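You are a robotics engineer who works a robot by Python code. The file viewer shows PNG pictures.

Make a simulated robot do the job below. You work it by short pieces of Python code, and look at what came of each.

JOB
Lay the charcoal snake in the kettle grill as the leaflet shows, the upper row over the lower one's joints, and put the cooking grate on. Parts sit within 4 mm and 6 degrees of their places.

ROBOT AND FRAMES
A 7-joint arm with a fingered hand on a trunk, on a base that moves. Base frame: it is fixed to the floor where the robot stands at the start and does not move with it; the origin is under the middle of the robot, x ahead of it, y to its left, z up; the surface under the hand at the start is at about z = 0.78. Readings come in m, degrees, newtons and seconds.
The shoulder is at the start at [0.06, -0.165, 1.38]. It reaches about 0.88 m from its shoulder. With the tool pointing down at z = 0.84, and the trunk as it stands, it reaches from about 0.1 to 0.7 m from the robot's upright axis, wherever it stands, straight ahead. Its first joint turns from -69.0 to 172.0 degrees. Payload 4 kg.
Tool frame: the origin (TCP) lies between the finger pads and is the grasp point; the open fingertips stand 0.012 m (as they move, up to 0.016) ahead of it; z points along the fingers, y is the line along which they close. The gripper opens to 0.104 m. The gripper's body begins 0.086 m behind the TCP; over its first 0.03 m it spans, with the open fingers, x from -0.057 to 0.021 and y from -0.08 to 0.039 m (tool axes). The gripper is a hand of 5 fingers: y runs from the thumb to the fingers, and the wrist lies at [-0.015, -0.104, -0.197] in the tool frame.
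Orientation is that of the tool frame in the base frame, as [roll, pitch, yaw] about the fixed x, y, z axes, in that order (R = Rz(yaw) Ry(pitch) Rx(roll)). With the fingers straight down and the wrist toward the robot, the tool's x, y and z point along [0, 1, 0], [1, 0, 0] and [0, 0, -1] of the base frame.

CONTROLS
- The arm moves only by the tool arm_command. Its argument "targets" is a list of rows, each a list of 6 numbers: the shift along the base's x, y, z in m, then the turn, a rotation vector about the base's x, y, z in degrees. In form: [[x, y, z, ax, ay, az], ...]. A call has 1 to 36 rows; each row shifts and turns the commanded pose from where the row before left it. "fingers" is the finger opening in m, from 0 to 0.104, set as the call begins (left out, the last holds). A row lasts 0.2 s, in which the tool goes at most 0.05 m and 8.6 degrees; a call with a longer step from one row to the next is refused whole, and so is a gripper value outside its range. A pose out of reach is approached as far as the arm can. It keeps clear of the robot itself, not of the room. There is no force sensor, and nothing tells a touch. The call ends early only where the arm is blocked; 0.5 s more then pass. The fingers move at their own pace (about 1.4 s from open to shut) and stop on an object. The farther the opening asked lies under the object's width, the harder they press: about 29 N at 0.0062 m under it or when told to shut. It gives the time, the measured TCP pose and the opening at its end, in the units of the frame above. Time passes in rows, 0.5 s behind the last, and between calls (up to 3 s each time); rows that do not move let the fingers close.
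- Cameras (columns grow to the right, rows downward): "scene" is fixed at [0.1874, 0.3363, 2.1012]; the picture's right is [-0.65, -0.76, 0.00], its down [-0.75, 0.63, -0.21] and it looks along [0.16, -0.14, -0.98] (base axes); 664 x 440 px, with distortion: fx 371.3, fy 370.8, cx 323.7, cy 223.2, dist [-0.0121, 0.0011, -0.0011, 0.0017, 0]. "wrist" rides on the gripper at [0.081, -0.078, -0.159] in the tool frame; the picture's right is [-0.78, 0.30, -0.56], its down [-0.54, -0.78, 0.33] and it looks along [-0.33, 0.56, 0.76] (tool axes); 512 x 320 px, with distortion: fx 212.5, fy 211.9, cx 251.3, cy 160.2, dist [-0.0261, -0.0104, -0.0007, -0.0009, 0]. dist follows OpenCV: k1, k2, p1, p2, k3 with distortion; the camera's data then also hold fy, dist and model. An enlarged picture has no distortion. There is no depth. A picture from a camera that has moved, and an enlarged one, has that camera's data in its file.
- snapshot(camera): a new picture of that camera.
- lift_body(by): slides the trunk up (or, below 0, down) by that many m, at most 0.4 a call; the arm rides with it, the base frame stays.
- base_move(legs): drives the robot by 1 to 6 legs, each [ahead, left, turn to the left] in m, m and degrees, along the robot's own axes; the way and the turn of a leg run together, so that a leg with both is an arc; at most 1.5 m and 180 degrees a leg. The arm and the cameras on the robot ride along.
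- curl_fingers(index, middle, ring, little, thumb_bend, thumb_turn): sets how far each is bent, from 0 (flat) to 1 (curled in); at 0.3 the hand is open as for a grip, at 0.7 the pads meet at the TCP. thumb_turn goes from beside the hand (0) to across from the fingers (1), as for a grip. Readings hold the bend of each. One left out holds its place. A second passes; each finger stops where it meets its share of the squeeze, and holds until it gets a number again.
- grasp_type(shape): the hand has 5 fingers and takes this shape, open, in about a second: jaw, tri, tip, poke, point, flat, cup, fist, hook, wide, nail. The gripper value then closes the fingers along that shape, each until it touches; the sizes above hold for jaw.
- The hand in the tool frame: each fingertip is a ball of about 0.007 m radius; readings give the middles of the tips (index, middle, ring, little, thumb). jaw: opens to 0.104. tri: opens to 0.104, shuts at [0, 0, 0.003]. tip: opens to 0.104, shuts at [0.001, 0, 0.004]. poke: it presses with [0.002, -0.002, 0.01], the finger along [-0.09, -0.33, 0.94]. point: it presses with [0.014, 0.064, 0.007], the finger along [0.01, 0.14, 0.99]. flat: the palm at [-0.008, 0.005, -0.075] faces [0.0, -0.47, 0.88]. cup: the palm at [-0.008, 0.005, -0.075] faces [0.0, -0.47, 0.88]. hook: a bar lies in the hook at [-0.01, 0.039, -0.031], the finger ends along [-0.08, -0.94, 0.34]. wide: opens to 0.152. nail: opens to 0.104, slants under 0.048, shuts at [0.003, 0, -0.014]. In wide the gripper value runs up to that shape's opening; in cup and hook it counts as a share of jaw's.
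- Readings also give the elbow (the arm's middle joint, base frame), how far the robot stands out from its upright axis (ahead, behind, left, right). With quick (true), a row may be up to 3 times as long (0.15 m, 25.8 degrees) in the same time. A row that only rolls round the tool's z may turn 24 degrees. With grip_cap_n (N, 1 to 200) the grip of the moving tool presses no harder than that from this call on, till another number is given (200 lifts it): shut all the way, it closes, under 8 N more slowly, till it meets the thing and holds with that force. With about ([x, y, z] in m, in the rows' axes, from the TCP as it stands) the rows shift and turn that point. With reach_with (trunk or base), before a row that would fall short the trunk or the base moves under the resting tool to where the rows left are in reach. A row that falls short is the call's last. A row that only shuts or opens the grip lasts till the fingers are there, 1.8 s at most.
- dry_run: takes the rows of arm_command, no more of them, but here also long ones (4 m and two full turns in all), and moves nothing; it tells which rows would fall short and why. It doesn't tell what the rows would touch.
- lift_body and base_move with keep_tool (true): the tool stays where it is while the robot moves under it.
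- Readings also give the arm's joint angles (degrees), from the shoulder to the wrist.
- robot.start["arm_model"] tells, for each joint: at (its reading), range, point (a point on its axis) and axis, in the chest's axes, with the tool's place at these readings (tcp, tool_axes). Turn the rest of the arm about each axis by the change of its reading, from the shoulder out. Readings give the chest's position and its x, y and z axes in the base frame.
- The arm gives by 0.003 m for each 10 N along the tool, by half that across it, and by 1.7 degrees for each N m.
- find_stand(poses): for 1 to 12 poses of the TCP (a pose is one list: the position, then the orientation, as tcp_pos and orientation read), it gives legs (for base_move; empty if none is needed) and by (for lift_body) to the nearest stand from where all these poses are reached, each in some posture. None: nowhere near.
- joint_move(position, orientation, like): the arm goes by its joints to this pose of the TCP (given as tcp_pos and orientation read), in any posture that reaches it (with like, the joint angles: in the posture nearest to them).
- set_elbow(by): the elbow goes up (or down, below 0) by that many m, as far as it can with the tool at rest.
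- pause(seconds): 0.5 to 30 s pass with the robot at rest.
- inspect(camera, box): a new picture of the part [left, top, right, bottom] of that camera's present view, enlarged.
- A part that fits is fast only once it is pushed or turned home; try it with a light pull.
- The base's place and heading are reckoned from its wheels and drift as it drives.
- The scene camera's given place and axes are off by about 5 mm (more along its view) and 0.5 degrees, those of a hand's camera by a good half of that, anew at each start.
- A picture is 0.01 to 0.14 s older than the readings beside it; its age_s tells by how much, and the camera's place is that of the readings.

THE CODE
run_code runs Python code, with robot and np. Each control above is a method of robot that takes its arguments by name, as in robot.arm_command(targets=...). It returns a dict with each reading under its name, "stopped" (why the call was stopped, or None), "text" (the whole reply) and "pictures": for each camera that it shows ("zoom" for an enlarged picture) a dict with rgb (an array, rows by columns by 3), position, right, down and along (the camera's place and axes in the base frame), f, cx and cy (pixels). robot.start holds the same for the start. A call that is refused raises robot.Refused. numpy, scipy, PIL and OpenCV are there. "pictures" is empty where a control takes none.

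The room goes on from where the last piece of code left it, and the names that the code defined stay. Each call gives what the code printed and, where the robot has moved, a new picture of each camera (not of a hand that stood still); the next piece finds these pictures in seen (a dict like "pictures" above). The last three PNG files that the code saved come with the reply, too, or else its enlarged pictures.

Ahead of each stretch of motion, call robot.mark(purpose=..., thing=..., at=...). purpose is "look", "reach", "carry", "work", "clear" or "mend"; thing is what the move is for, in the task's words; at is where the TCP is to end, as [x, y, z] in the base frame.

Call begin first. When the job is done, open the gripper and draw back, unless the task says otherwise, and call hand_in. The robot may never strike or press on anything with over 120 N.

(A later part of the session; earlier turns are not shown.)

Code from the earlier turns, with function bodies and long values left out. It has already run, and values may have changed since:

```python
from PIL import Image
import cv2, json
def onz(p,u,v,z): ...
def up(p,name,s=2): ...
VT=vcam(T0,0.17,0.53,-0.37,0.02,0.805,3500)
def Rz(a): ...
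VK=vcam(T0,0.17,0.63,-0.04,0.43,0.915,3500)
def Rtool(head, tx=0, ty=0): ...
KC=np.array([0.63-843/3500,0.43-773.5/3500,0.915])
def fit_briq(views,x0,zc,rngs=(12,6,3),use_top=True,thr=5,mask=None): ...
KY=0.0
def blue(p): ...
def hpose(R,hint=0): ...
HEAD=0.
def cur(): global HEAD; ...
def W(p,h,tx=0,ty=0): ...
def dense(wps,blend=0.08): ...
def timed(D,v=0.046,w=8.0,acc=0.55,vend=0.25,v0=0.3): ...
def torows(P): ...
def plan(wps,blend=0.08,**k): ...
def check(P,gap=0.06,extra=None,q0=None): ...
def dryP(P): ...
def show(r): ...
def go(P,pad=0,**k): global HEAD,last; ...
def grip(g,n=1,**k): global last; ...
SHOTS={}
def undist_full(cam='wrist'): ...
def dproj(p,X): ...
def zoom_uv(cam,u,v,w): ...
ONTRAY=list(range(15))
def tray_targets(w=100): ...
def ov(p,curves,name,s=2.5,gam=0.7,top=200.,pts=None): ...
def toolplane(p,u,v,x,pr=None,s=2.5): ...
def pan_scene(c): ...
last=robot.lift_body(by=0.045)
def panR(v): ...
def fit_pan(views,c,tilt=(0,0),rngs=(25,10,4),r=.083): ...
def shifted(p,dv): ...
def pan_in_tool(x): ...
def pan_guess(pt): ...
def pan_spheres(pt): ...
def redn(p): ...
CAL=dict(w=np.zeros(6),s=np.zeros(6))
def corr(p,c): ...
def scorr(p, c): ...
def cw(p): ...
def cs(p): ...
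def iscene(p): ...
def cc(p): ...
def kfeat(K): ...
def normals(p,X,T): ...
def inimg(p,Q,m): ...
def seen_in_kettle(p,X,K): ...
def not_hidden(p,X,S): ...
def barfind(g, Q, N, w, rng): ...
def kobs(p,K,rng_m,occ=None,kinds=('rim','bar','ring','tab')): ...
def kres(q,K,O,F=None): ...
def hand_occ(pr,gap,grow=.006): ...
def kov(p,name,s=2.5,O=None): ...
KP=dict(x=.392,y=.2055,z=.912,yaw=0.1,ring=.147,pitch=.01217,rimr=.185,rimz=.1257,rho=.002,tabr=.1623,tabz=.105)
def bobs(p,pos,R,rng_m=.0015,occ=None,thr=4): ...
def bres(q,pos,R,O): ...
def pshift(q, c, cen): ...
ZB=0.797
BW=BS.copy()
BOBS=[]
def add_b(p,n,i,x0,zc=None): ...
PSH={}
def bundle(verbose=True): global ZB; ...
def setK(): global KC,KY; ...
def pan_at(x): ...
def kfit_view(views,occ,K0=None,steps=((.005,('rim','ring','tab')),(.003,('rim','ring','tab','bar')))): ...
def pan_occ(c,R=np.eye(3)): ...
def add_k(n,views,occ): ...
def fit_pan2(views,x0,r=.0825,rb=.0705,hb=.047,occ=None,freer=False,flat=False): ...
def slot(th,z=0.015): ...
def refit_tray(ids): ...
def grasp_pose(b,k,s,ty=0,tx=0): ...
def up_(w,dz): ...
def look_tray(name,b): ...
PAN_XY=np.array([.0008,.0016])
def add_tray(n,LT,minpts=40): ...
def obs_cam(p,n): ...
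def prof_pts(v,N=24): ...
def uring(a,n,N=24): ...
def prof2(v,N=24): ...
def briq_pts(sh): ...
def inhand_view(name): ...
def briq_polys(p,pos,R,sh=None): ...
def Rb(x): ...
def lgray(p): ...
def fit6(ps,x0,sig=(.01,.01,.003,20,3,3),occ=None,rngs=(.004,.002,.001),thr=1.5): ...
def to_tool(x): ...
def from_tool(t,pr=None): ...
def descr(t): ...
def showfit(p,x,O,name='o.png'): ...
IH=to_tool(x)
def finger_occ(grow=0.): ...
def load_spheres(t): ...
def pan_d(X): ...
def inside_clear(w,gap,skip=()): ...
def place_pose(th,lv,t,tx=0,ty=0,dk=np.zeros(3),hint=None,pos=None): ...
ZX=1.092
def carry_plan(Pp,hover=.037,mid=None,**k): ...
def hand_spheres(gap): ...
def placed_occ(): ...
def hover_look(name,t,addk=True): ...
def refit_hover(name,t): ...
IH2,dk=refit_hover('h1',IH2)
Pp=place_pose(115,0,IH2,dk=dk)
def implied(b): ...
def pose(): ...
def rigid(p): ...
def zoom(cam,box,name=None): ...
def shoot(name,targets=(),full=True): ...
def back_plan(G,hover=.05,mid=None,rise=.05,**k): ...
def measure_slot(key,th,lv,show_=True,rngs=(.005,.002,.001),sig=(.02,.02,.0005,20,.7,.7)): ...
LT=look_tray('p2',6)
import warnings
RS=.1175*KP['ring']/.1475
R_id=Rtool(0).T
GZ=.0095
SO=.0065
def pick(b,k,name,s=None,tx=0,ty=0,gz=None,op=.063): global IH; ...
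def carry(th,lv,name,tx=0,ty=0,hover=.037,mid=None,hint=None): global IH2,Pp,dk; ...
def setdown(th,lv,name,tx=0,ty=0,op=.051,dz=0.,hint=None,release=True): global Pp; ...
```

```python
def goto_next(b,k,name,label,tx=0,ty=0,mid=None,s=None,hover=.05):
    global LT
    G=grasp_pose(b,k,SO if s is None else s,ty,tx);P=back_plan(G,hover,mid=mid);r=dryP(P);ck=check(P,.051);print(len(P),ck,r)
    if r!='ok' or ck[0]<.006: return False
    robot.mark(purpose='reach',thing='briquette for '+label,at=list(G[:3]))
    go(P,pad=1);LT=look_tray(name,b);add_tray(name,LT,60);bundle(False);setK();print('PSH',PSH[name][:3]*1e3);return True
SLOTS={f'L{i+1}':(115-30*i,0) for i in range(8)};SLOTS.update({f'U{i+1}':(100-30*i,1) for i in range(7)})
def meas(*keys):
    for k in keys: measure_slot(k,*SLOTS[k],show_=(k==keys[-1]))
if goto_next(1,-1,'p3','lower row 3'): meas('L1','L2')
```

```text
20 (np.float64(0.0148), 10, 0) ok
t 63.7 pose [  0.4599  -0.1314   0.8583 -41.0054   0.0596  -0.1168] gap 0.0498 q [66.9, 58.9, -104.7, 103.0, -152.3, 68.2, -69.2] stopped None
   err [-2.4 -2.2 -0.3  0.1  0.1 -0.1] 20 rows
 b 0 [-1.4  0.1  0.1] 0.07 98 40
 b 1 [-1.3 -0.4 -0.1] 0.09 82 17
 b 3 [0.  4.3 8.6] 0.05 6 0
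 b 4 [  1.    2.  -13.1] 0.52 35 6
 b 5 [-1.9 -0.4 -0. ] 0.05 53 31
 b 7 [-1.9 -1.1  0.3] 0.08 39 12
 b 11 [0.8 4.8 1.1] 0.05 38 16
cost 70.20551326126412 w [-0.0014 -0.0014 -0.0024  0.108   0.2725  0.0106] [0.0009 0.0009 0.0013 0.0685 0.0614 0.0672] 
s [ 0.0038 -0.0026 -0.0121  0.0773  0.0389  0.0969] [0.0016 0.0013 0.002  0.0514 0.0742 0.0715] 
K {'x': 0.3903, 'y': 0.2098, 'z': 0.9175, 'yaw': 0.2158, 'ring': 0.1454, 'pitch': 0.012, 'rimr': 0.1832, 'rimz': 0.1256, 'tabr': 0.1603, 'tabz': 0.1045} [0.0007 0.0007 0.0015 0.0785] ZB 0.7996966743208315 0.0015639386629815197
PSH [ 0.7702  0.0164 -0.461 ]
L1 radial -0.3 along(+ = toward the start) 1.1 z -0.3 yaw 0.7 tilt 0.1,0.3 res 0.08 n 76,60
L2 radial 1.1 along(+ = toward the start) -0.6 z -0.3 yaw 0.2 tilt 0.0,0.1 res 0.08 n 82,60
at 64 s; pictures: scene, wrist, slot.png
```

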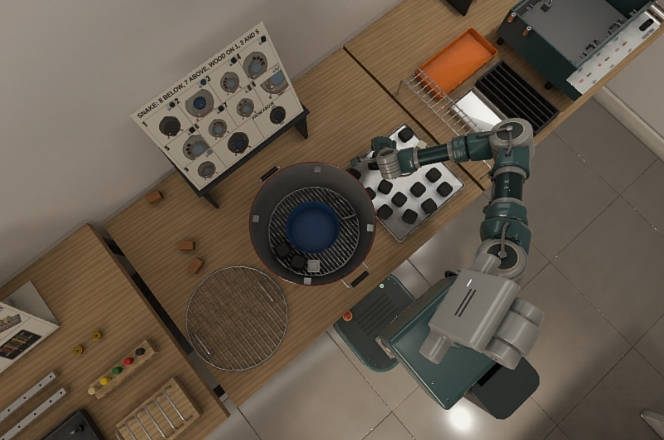

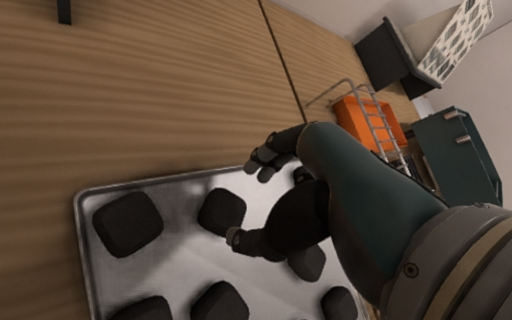

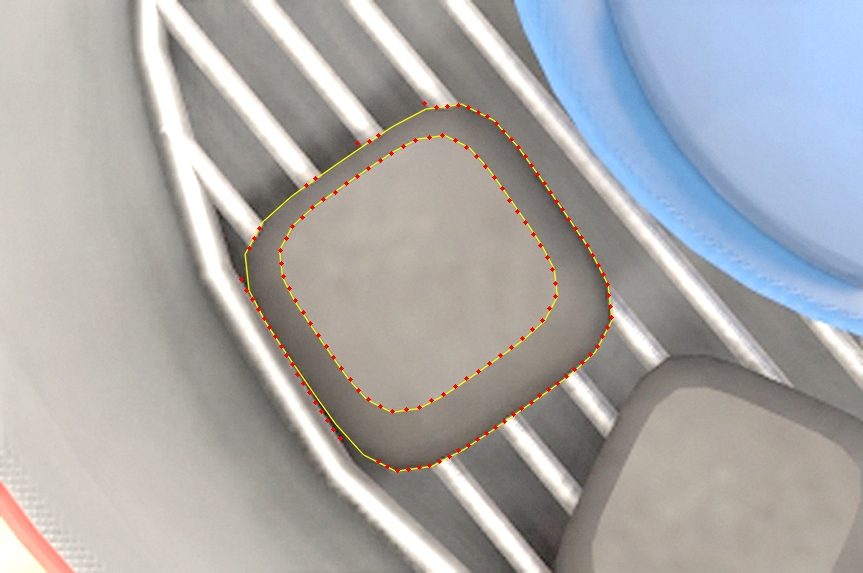

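```python
def setK():
    global KC,KY,RS
    KC=np.array([KP['x'],KP['y'],KP['z']]);KY=KP['yaw'];RS=.1175*KP['ring']/.1475
def refresh_unfitted():
    fitted={b[2] for b in BOBS}
    for i in ONTRAY:
        if i not in fitted:
            x,m,n=fit_briq([cc(VT)],BW[i],ZB,(20,8,3));BW[i]=x
refresh_unfitted();GZ=.0088;BIAS=np.array([0,-.0003,0.3])
if pick(1,-1,'p3') and carry(55,0,'L3'): setdown(55,0,'L3',dz=-.0005)
```

```text
(np.float64(0.0205), 64, 0) ok
t 64.9 pose [  0.4629  -0.1283   0.8083 -41.378   -0.0141   0.122 ] gap 0.0641 q [61.8, 54.3, -105.3, 95.6, -156.1, 64.3, -65.2] stopped None
   err [ 1.7  0.4 -0.6 -0.2 -0.   0.1] 4 rows
t 66.2 pose [  0.463   -0.1281   0.8084 -41.3757  -0.0168   0.1334] gap 0.0427 q [61.8, 54.2, -105.3, 95.6, -156.2, 64.3, -65.2] stopped None
   tips [[0.0089, 0.0268, 0.0044], [-0.0089, 0.0264, 0.0037], [-0.0249, -0.0064, -0.0602], [-0.0364, -0.0083, -0.0653], [0.0008, -0.0321, 0.0034]] bend [0.55, 0.55, 0.98, 0.99, 0.53, 1.0]
in tool mm [-7.8 -1.5  7.2] yaw -1.8 tilt [-0.8  0.3] 0.05 58
19 (np.float64(0.014), 64, 2) ok {'pan': np.float64(9.4), 'kettle': np.float64(11.0), 'L2': np.float64(1.5)}
t 70.7 pose [  0.4651   0.31     0.9756 -33.3684   0.1805   0.1029] gap 0.0422 q [79.4, -2.4, -100.3, 85.1, -130.8, 99.8, -57.0] stopped None
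   err [ 2.9 -0.5 -1.2 -0.1  0.2  0.1] 19 rows
was in tool mm [-7.8 -1.5  7.2] yaw -1.8 tilt [-0.8  0.3]
now in tool mm [-7.9 -1.7  6.9] yaw -0.1 tilt [-1.7  0.3] 0.03 57
kettle offset mm [-0.2 -0.2  0.7] 0.13 71
cost 71.57549259853857 w [-0.0015 -0.0013 -0.0023  0.1024  0.2639  0.0132] [0.0009 0.0009 0.0012 0.0672 0.059  0.0645] 
s [ 0.0038 -0.0027 -0.0123  0.0816  0.0416  0.0915] [0.0015 0.0013 0.0019 0.0508 0.0741 0.0682] 
K {'x': 0.3902, 'y': 0.2097, 'z': 0.9175, 'yaw': 0.2089, 'ring': 0.1454, 'pitch': 0.012, 'rimr': 0.1831, 'rimz': 0.1256, 'tabr': 0.1603, 'tabz': 0.1046} [0.0006 0.0007 0.0015 0.075 ] ZB 0.7995795919929366 0.0015399067268254134
in tool mm [-7.9 -1.8  6.9] yaw -0.1 tilt [-1.7  0.3] 0.04 kettle [-0.1 -0.1  0.6] 0.13 71
PSH [ 0.019   0.2658 -0.3859]
delta [ -2.6   0.  -36.   -1.6  -0.2  -0.1] {'pan': np.float64(8.6), 'kettle': np.float64(11.3), 'L2': np.float64(1.8)}
t 72.0 pose [  0.4603   0.3108   0.9404 -34.6296   0.0177   0.0243] gap 0.0422 q [72.9, -3.0, -99.2, 82.3, -137.2, 100.4, -57.3] stopped None
   err [-2.1  0.8  0.8  0.4  0.   0. ] 4 rows
down in tool mm [-8.  -1.9  7.1] yaw -0.5 tilt [-3.1 -0.3] 0.03 [[0.0089, 0.0268, 0.0044], [-0.0086, 0.0256, 0.0034], [-0.0249, -0.004, -0.066], [-0.0364, -0.0056, -0.0704], [-0.0001, -0.0319, 0.003]]
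t 73.4 pose [  0.4606   0.3111   0.94   -34.6268   0.0092   0.081 ] gap 0.0499 q [72.9, -3.1, -99.3, 82.2, -137.2, 100.3, -57.3] stopped None
   tips [[0.0083, 0.0305, 0.0038], [-0.0087, 0.0292, 0.0038], [-0.0249, -0.004, -0.066], [-0.0364, -0.0056, -0.0704], [0.0008, -0.0361, 0.003]] bend [0.52, 0.52, 1.0, 1.0, 0.5, 1.0]
open in tool mm [-7.3 -2.8  7. ] yaw 1.2 tilt [-4.5 -0.9] 0.05
at 73 s; pictures: scene, wrist, o.png
```

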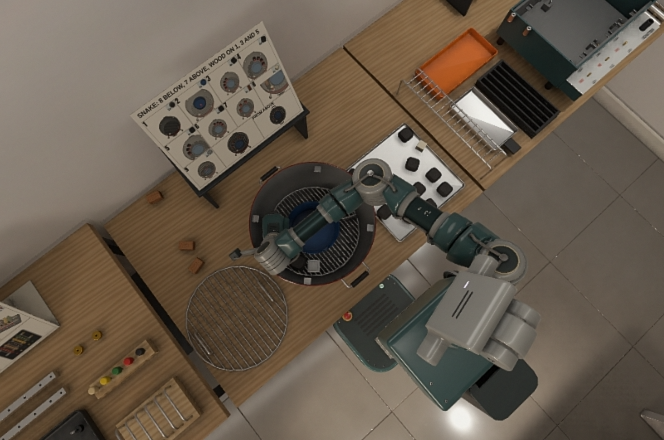

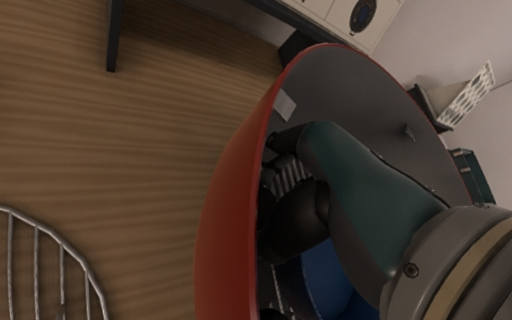

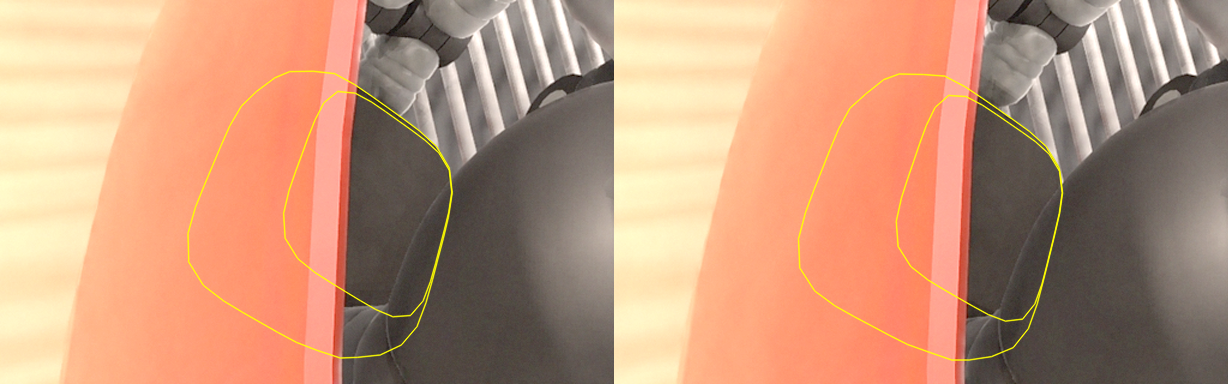

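```python
CMD=cur()+[-.00066,-.00006,.00044,0,0,0]
def plan(wps,blend=0.08,**k): return timed(dense([CMD]+list(wps),blend),**k)
def go(P,pad=0,**k):
    global last,HEAD,CMD
    rows=torows(P)+[[0.]*6]*pad
    for i in range(0,len(rows),36):
        last=robot.arm_command(targets=rows[i:i+36],**k)
        if last['stopped']: break
    HEAD=P[-1][3];c=cur();e=c-P[-1]
    print('t',last['clock'],'pose',c,'gap',last['finger_gap'],'q',np.round(last['joint angles']).astype(int),'err',np.round(e*[1e3,1e3,1e3,1,1,1],1),len(rows),'rows','STOPPED '+str(last['stopped']) if last['stopped'] else '')
    if last['stopped']: CMD=c
    else: CMD=P[-1]+(e*.2 if len(rows)<9 else 0)
    return last
def grip(g,n=1,**k):
    global last
    last=robot.arm_command(targets=[[0.]*6]*n,fingers=g,**k);f=last['fingertips'];print('t',last['clock'],'gap',last['finger_gap'],'err',np.round((cur()-CMD)*[1e3,1e3,1e3,1,1,1],1),'tips',f[0],f[1],f[4],last['stopped'] or '');return last
def back_plan(G,hover=.05,mid=None,rise=.05,**k):
    c=CMD;f=lambda t:c[3:]*(1-t)+G[3:]*t
    e=np.r_[c[:2]-KC[:2]];e=-e/np.linalg.norm(e)*.015
    m=mid if mid is not None else [np.clip(G[0]*.6+.17,.38,.46),min(-.07,G[1]*.5-.03)]
    wp=[np.r_[c[:2],c[2]+rise+.05,c[3:]],np.r_[c[:2]+e,ZX+.01,f(.05)],np.r_[m,ZX,f(.7)],up_(G,hover+.07),up_(G,hover)]
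    return plan(wp,blend=.06,**k)
def carry_plan(Pp,hover=.037,mid=None,**k):
    c=CMD;f=lambda t:c[3:]*(1-t)+Pp[3:]*t
    e=np.r_[Pp[:2]-KC[:2]];e=-e/np.linalg.norm(e)*.012
    m=mid if mid is not None else [np.clip(c[0]*.6+.17,.38,.46),min(-.07,c[1]*.5-.03)]
    wp=[np.r_[c[:2],c[2]+.06,c[3:]],np.r_[m,ZX+.01,f(.3)],np.r_[Pp[:2]+e,ZX+.008,Pp[3:]],up_(Pp,hover)]
    return plan(wp,blend=.075,**k)
def bundle(verbose=False,_b=bundle):
    import io,contextlib
    s=io.StringIO()
    with contextlib.redirect_stdout(s): _b(verbose)
    if verbose: print(s.getvalue())
    else: print('cal w',np.round(CAL['w']*[1e3,1e3,1e3,1,1,1],2),'K',np.round([KP['x'],KP['y'],KP['z'],ZB],4))
if goto_next(3,-1,'p4','lower row 4'): meas('L1','L2','L3')
```

```text
22 (np.float64(0.0129), 10, 0) ok
t 78.6 pose [  0.4743  -0.2987   0.8592 -93.4044  -0.4785  -0.2114] gap 0.0503 q [  82   53 -124   74 -119   71  -48] err [-0.6 -0.5  0.8 -0.  -0.5 -0.2] 22 rows 
 b 3 [-0.9  0.5  0.3] 0.15 60 24
 b 7 [-2.  1. -0.] 0.12 83 38
 b 11 [-2.9  0.7 -0.2] 0.07 53 24
 b 14 [-4.   0.8  0.1] 0.05 24 0
cal w [-1.8  -1.6  -2.82  0.11  0.26  0.03] K [0.3903 0.2103 0.9178 0.8001]
PSH [ 0.4464 -0.3258 -0.5942]
L1 radial -0.2 along(+ = toward the start) 1.1 z -0.3 yaw 0.7 tilt 0.1,0.3 res 0.08 n 75,60
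L2 radial 1.5 along(+ = toward the start) 2.0 z -0.3 yaw 2.7 tilt 0.1,0.2 res 0.08 n 82,60
L3 radial 1.2 along(+ = toward the start) 2.6 z -0.4 yaw -1.4 tilt -0.0,0.1 res 0.08 n 90,60
at 79 s; pictures: scene, wrist, slot.png
```

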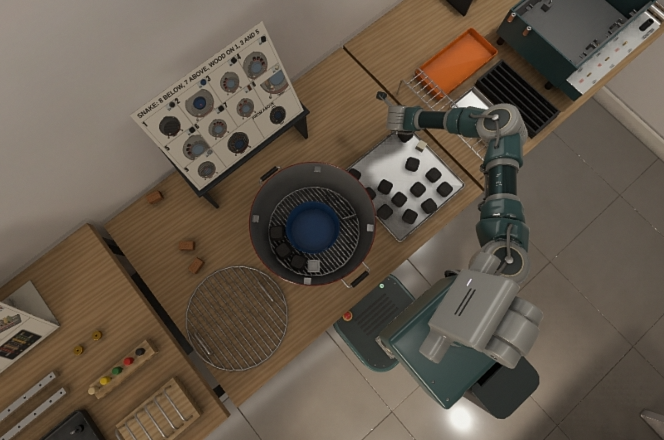

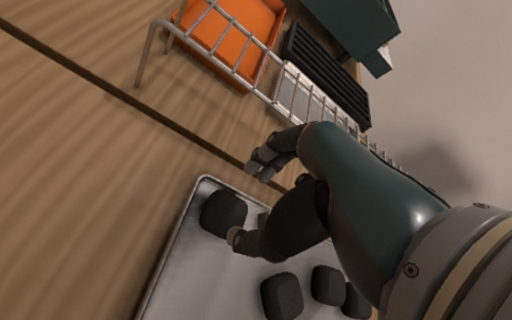

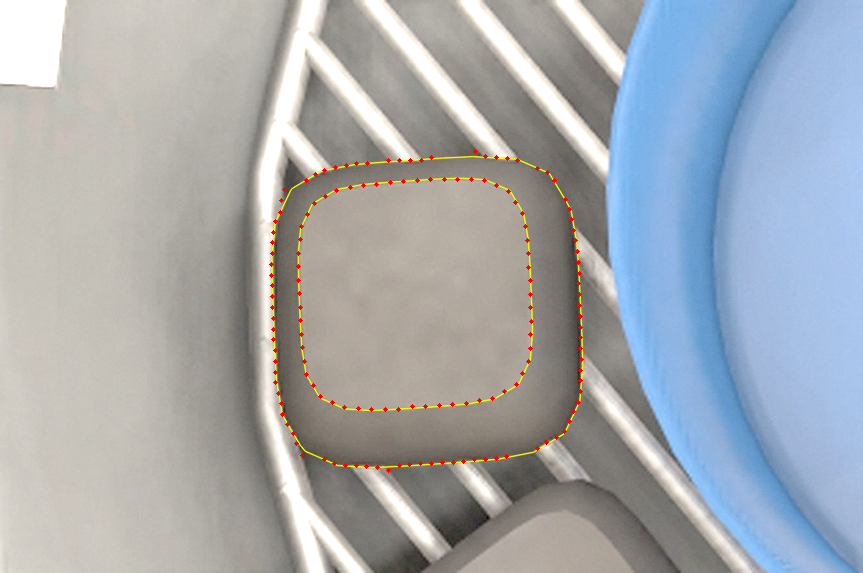

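```python
q=cs(VK);cupc=np.array([onz(q,*u,KC[2]+.002) for u in [(502,1063),(603,1145),(519,1250),(416,1165)]]);e=cupc.mean(0)-KC
print('cup r',np.hypot(*e[:2]),'angle',np.degrees(np.arctan2(e[1],e[0]))-KY,'RS',RS)
print('R from rim',.6367*(KP['rimr']-.0003),'from tabs',.6865*(KP['tabr']+.0093),'from ring',KP['ring']*.1106/.1388)
def pick(b,k,name,s=None,tx=0,ty=0,gz=None,op=.063):
    global IH
    G=grasp_pose(b,k,SO if s is None else s,ty,tx)
    if gz is not None: G[2]+=gz-GZ
    G[:3]-=PSH[name][:3]*.3
    c=CMD;P=plan([np.r_[G[:2],G[2]+(c[2]-G[2])*.45,G[3:]],G],v=.025,vend=.25);r=dryP(P);print(check(P,op),r)
    if r!='ok': return False
    go(P,fingers=op)
    if last['stopped']: return False
    grip(0.03,1,grip_cap_n=9)
    hz=inhand_view(name+'g');x0=np.r_[BW[b,:2],ZB,BW[b,2],0,0]
    x,m,OO=fit6([hz],x0,sig=(.01,.01,.0008,20,2,2),occ=finger_occ());IH=to_tool(x);print(descr(IH),m,len(OO[0][0]));showfit(hz,x,OO[0])
    ONTRAY.remove(b);return 0.036<last['finger_gap']<0.05 and m<.3
def setdown(th,lv,name,tx=0,ty=0,dz=0.,hint=None,pos=None):
    global Pp
    Pp=place_pose(th,lv,IH2,tx,ty,dk=dk*.3,hint=hint,pos=pos);Pp[2]+=dz;c=CMD
    print('delta',np.round((Pp-c)*[1e3,1e3,1e3,1,1,1],1),inside_clear(Pp,.0485))
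    P=plan([np.r_[Pp[:2],c[2]-.005,Pp[3:]],Pp],blend=.004,v=.016,vend=.2,v0=.2);r=dryP(P)
    if r!='ok': print(r);return False
    go(P)
    if last['stopped']: return False
    return down_look(th,lv,name,pos)
def down_look(th,lv,name,pos=None):
    hz=inhand_view('d'+name);d=SHOTS['d'+name];x=from_tool(IH2)
    d['tiles']=[zoom_uv('wrist',u,v,170) for u,v in ((215,53),(215,160),(215,267),(345,53),(330,267),(430,140))]
    occ=np.r_[hand_occ(pose(),.046),pan_occ(KC+np.r_[PAN_XY,.051]),[[*x[:3],.036]],placed_occ()]
    K1,dv,m,k=kfit_view(d['tiles'],occ,steps=((.003,('rim','ring','tab','bar')),(.002,('rim','ring','tab','bar'))))
    c=slot(th,.01515+.0303*lv) if pos is None else pos;Rr=Rz(th+KY).T
    print('by readings: radial, along, z',np.round(Rr@(x[:3]-c)*1e3,1),' by kettle in view',np.round(Rr@(x[:3]-c-dv*1e-3)*1e3,1),m,k)
    ov(cc(hz),briq_polys(cc(hz),x[:3],Rb(x)),'o.png',1.2,.6,110.);return True
def release(lv,name,op=.0485):
    robot.mark(purpose='clear',thing=f'briquette, {"upper" if lv else "lower"} row {name[1]}',at=list(CMD[:3]+[0,0,.1]));grip(op)
GZ=.0095;BIAS=np.array([0,-.0007,0.])
if pick(3,-1,'p4') and carry(25,0,'L4'): setdown(25,0,'L4',dz=-.0005)
```

```text
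cup r 0.1159889636610523 angle 139.8729489154228 RS 0.11580708923736158
R from rim 0.11638429424940866 from tabs 0.11642276538217322 from ring 0.11583904287655268
(np.float64(0.169), 58, 1) ok
t 79.7 pose [  0.4749  -0.2992   0.8106 -93.5361  -0.4864  -0.2279] gap 0.0619 q [  75   48 -124   66 -119   66  -47] err [-0.4 -1.5  0.9 -0.3 -0.5 -0.2] 4 rows 
t 81.0 gap 0.0417 err [-0.1 -0.5  0.2 -0.3 -0.4 -0.2] tips [0.0092, 0.0274, 0.0031] [-0.009, 0.0282, 0.0047] [0.0001, -0.03, 0.0035] 
in tool mm [-6.1 -0.2  9.4] yaw -0.4 tilt [-0.2  0.4] 0.04 58
21 (np.float64(0.0214), 6, 20) ok {'pan': np.float64(11.3), 'kettle': np.float64(14.2), 'L3': np.float64(4.1)}
t 86.3 pose [  0.5013   0.2614   0.9783 -64.4746  -0.0373  -0.0822] gap 0.0391 q [  81   -4 -100   71 -119  107  -41] err [ 0.4 -0.  -1.1 -0.  -0.  -0.1] 21 rows 
was in tool mm [-6.1 -0.2  9.4] yaw -0.4 tilt [-0.2  0.4]
now in tool mm [-5.6 -0.8 10.5] yaw -0.1 tilt [-0.1 -0.3] 0.04 62
kettle offset mm [ 1.  -1.2 -0.6] 0.12 77
cal w [-1.74 -1.48 -2.54  0.11  0.25  0.05] K [0.3904 0.2101 0.9176 0.7999]
in tool mm [-5.8 -0.8 10.7] yaw -0.1 tilt [-0.2 -0.3] 0.04 kettle [ 0.7 -1.1 -0.6] 0.13 77
PSH [-0.4363  0.1333  0.0094]
delta [  0.4  -1.2 -36.6  -0.3   0.    0. ] {'pan': np.float64(11.7), 'kettle': np.float64(14.8), 'L3': np.float64(5.7)}
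t 87.5 pose [  0.5008   0.2599   0.9419 -65.053    0.0471  -0.1754] gap 0.0391 q [  75   -5  -99   67 -125  106  -42] err [-0.5 -0.3 -0.9 -0.3  0.  -0.2] 4 rows 
by readings: radial, along, z [-0.6 -1.1 -1.6]  by kettle in view [-0.7 -0.2 -0.7] 0.14 113
at 87 s; pictures: scene, wrist, o.png
```

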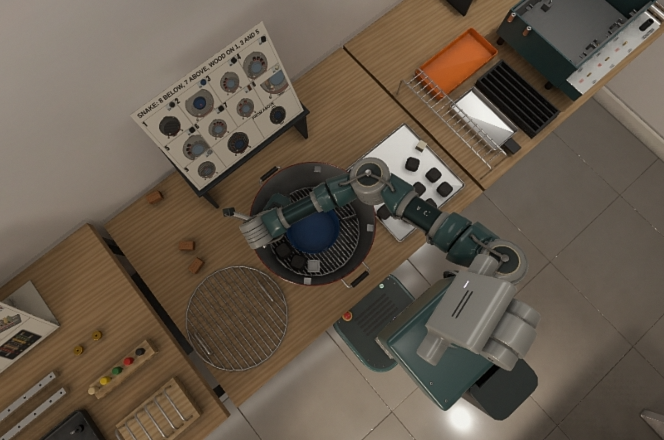

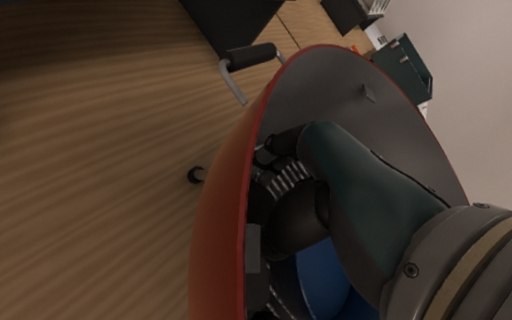

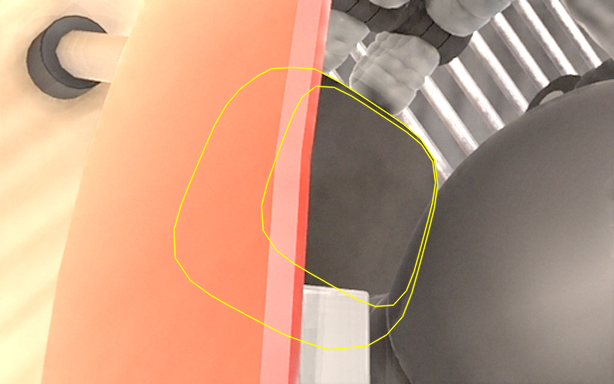

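```python
def setK():
    global KC,KY,RS
    KC=np.array([KP['x'],KP['y'],KP['z']]);KY=KP['yaw'];RS=.1161*KP['ring']/.1454
release(0,'L4');refresh_unfitted()
if goto_next(11,-1,'p5','lower row 5'): meas('L2','L3','L4')
```

```text
t 88.8 gap 0.0485 err [-0.4 -0.  -0.9 -0.2  0.  -0.1] tips [0.0088, 0.0327, 0.004] [-0.0087, 0.0321, 0.0046] [0.0003, -0.0334, 0.0032] 
21 (np.float64(0.0145), 10, 0) ok
t 94.0 pose [  0.2935  -0.2695   0.8595 -88.1063  -0.0328  -0.1211] gap 0.0482 q [  89   77 -136  114 -140   78  -33] err [ 1.4 -2.   0.2  0.1 -0.  -0.1] 21 rows 
 b 7 [0.9 0.4 0.1] 0.06 100 58
 b 10 [0.4 0.7 0.1] 0.08 75 35
 b 11 [ 0.4  0.2 -0.1] 0.08 80 33
 b 13 [-0.1  0.7  0.1] 0.04 26 12
 b 14 [-0.   0.2 -0.7] 0.04 12 0
cal w [-1.61 -1.66 -2.48  0.12  0.26  0.05] K [0.3906 0.2101 0.9178 0.8001]
PSH [-0.4393 -0.3285 -0.4445]
L2 radial 1.3 along(+ = toward the start) 1.9 z -0.3 yaw 2.6 tilt 0.2,0.2 res 0.08 n 82,60
L3 radial 1.0 along(+ = toward the start) 2.6 z -0.4 yaw -1.3 tilt -0.0,0.1 res 0.09 n 84,60
L4 radial -0.3 along(+ = toward the start) 0.0 z -0.5 yaw -0.2 tilt 0.1,0.3 res 0.1 n 93,60
at 94 s; pictures: scene, wrist, slot.png
```

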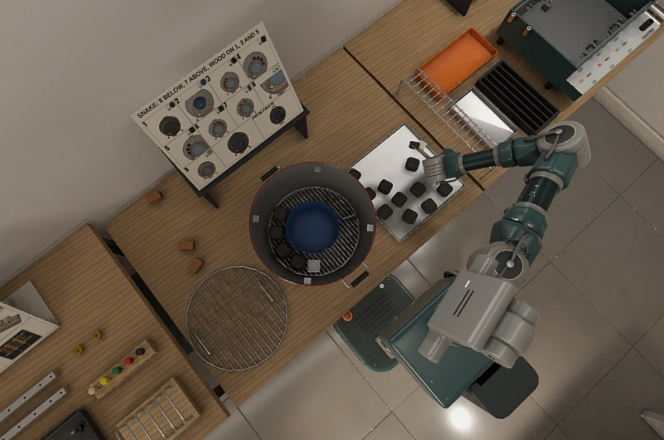

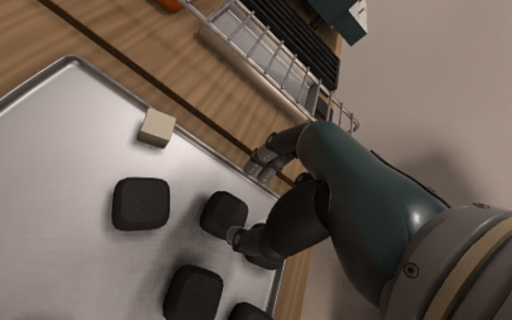

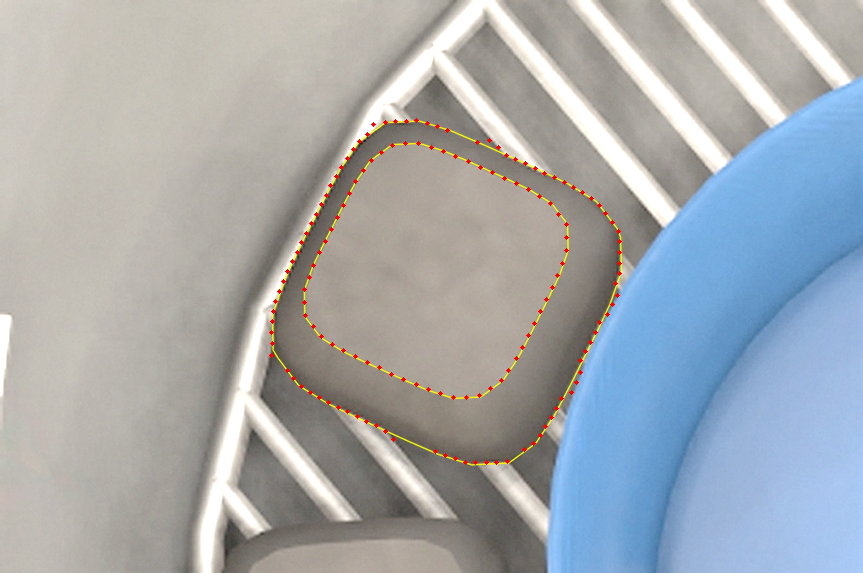

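```python
if pick(11,-1,'p5') and carry(-5,0,'L5'): setdown(-5,0,'L5',dz=0)
```

```text
(np.float64(0.1496), 58, 1) ok
t 95.3 pose [  0.2935  -0.2674   0.8104 -88.1124  -0.1083  -0.0417] gap 0.0648 q [  73   72 -127  107 -143   74  -28] err [ 1.1  0.2  0.7  0.1 -0.1 -0. ] 4 rows 
t 96.6 gap 0.0417 err [ 0.2 -1.3  1.3  0.  -0.1 -0. ] tips [0.009, 0.0277, 0.0033] [-0.0092, 0.028, 0.0042] [0.0001, -0.0303, 0.003] 
in tool mm [-6.5  0.2 10. ] yaw -0.2 tilt [0.1 0. ] 0.03 60
20 (np.float64(0.0252), 'load', 19) ok {'pan': np.float64(12.1), 'kettle': np.float64(14.1), 'L4': np.float64(2.3)}
t 100.8 pose [  0.5131   0.1986   0.9815 -94.5206  -0.2514  -0.2111] gap 0.0277 q [  86   -2 -106   61 -100  108  -22] err [ 0.4 -0.8  1.6  0.1 -0.3 -0.2] 20 rows 
was in tool mm [-6.5  0.2 10. ] yaw -0.2 tilt [0.1 0. ]
now in tool mm [-6.2  0.3  9.6] yaw 3.6 tilt [-0.8 -1.2] 0.51 34
kettle offset mm [ 0.3 -1.7 -0.8] 0.07 71
cal w [-1.57 -1.54 -2.25  0.11  0.26  0.07] K [0.3906 0.2099 0.9176 0.8   ]
in tool mm [-5.6  1.3  9.1] yaw 11.5 tilt [-0.6 -0. ] 0.35 kettle [ 0.1 -1.4 -0.8] 0.07 71
PSH [-0.3872  0.3333  0.1177]
delta [ -0.8  -0.6 -38.3 -11.7   0.    0. ] {'pan': np.float64(8.5), 'kettle': np.float64(16.6), 'L4': np.float64(6.3)}
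t 102.7 pose [   0.5123    0.1983    0.9428 -106.4196   -0.1544   -0.2318] gap 0.0277 q [  79   -5 -103   50 -102  110  -17] err [ 0.4 -0.4  1.2 -0.1 -0.2 -0.2] 5 rows 
by readings: radial, along, z [ 0.3 -1.5  0.9]  by kettle in view [-0.5 -1.4  0.9] 0.16 114
at 103 s; pictures: scene, wrist, o.png
```

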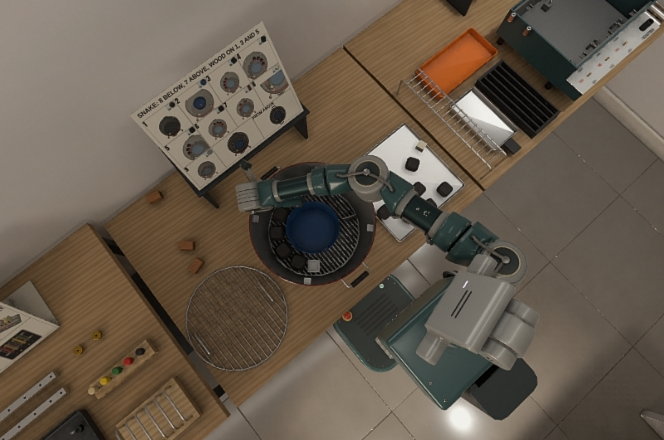

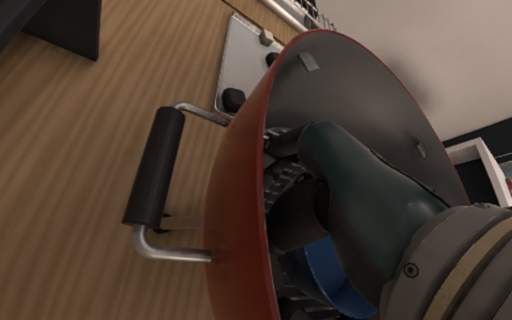

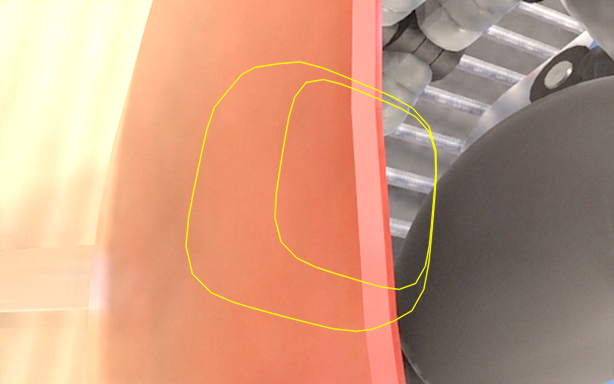

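```python
za=zoom('scene',[335,110,475,250]);up(za,'o.png',2)
zb=zoom('scene',[235,150,395,300]);Image.fromarray(cv2.resize((255*np.clip(zb['rgb']/150.,0,1)**0.6).astype(np.uint8),None,fx=2,fy=2,interpolation=cv2.INTER_CUBIC)).save('o2.png')
zc=zoom('scene',[250,60,550,300]);up(zc,'o3.png',2)
```

```text
at 103 s; pictures: o.png, o2.png, o3.png
```

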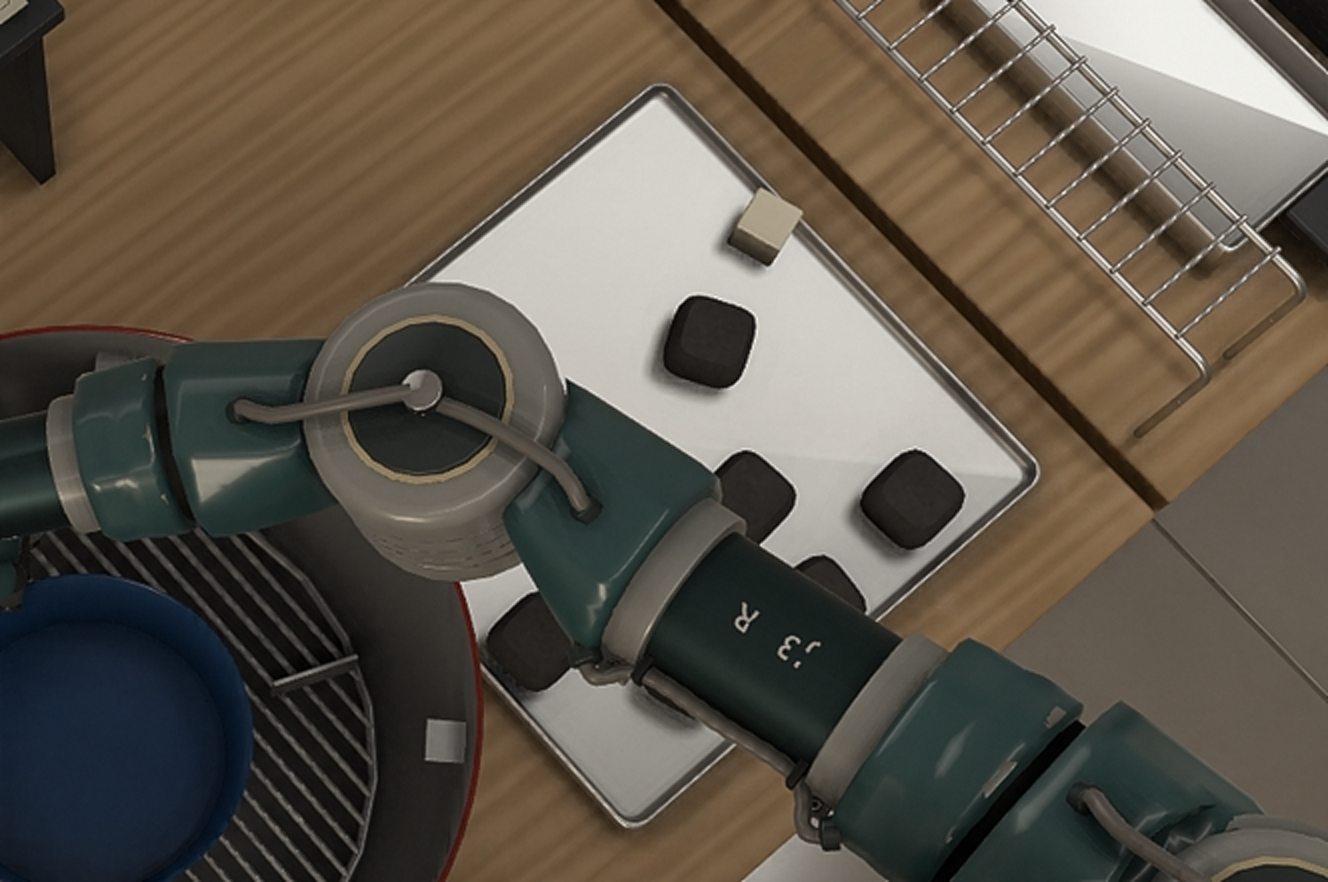

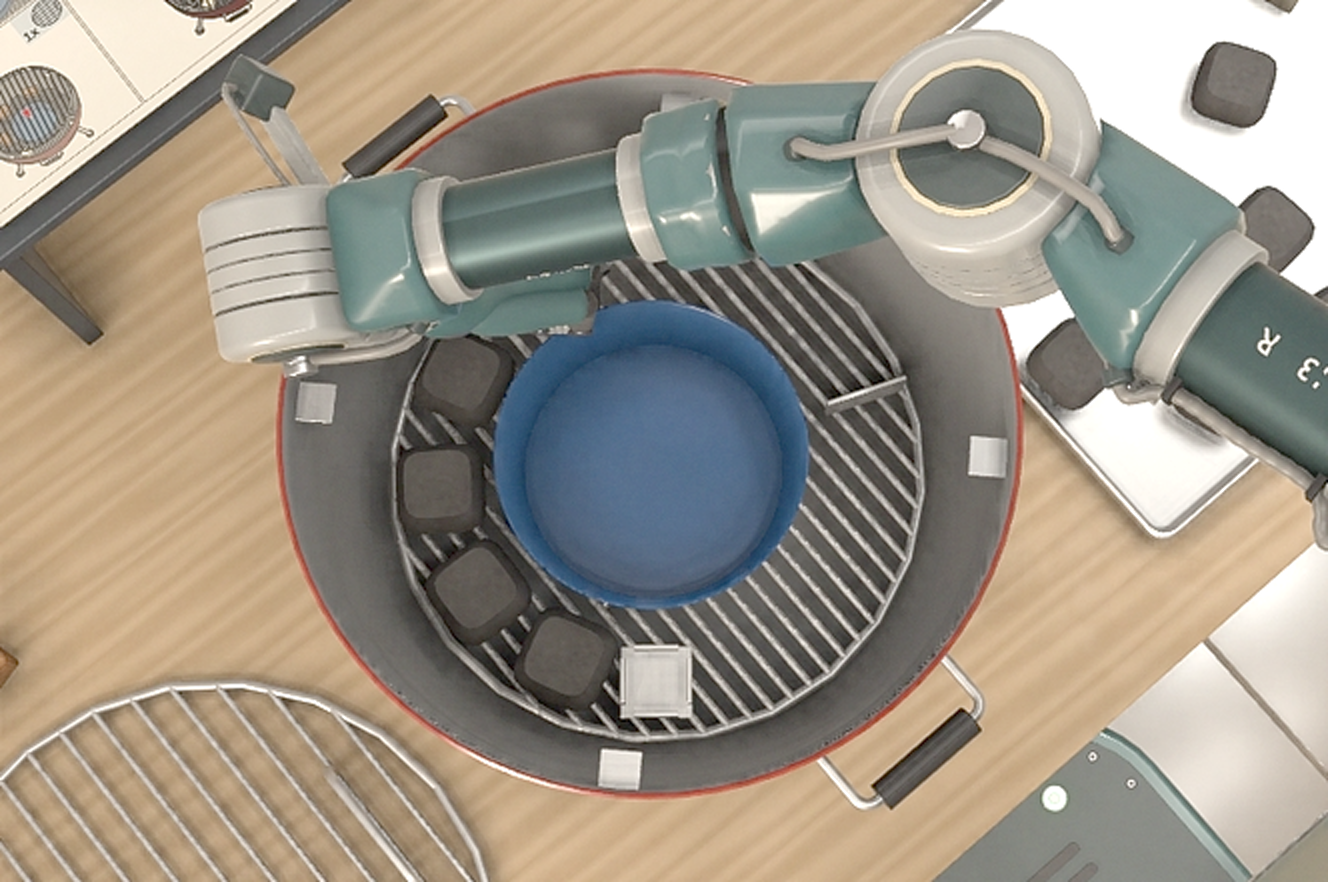

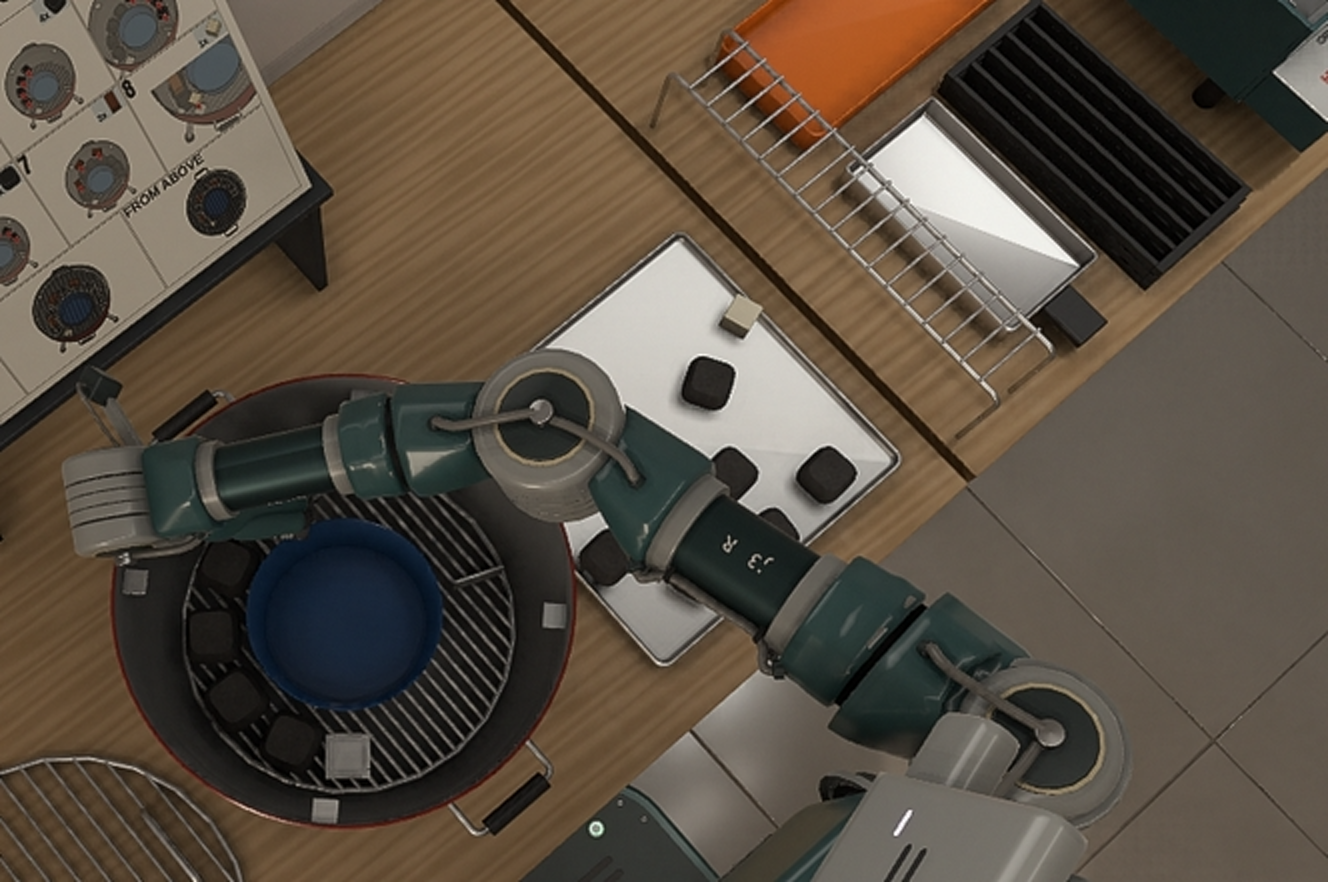

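```python
def br(a,s=2,top=130.,g=.6): return cv2.resize((255*np.clip(a/top,0,1)**g).astype(np.uint8),None,fx=s,fy=s,interpolation=cv2.INTER_CUBIC)
Image.fromarray(br(SHOTS['hL5']['base']['rgb'],2.5)).save('o.png')
wz=zoom('wrist',[150,0,370,137]);ov(cc(wz),[briq_polys(cc(wz),np.r_[BW[i,:2],ZB],Rz(BW[i,2]))[0] for i in ONTRAY],'o2.png',2.5,.6,150.)
wz=zoom('wrist',[0,60,320,320]);Image.fromarray(br(wz['rgb'],2.5)).save('o3.png')
```

```text
at 103 s; pictures: o.png, o2.png, o3.png
```

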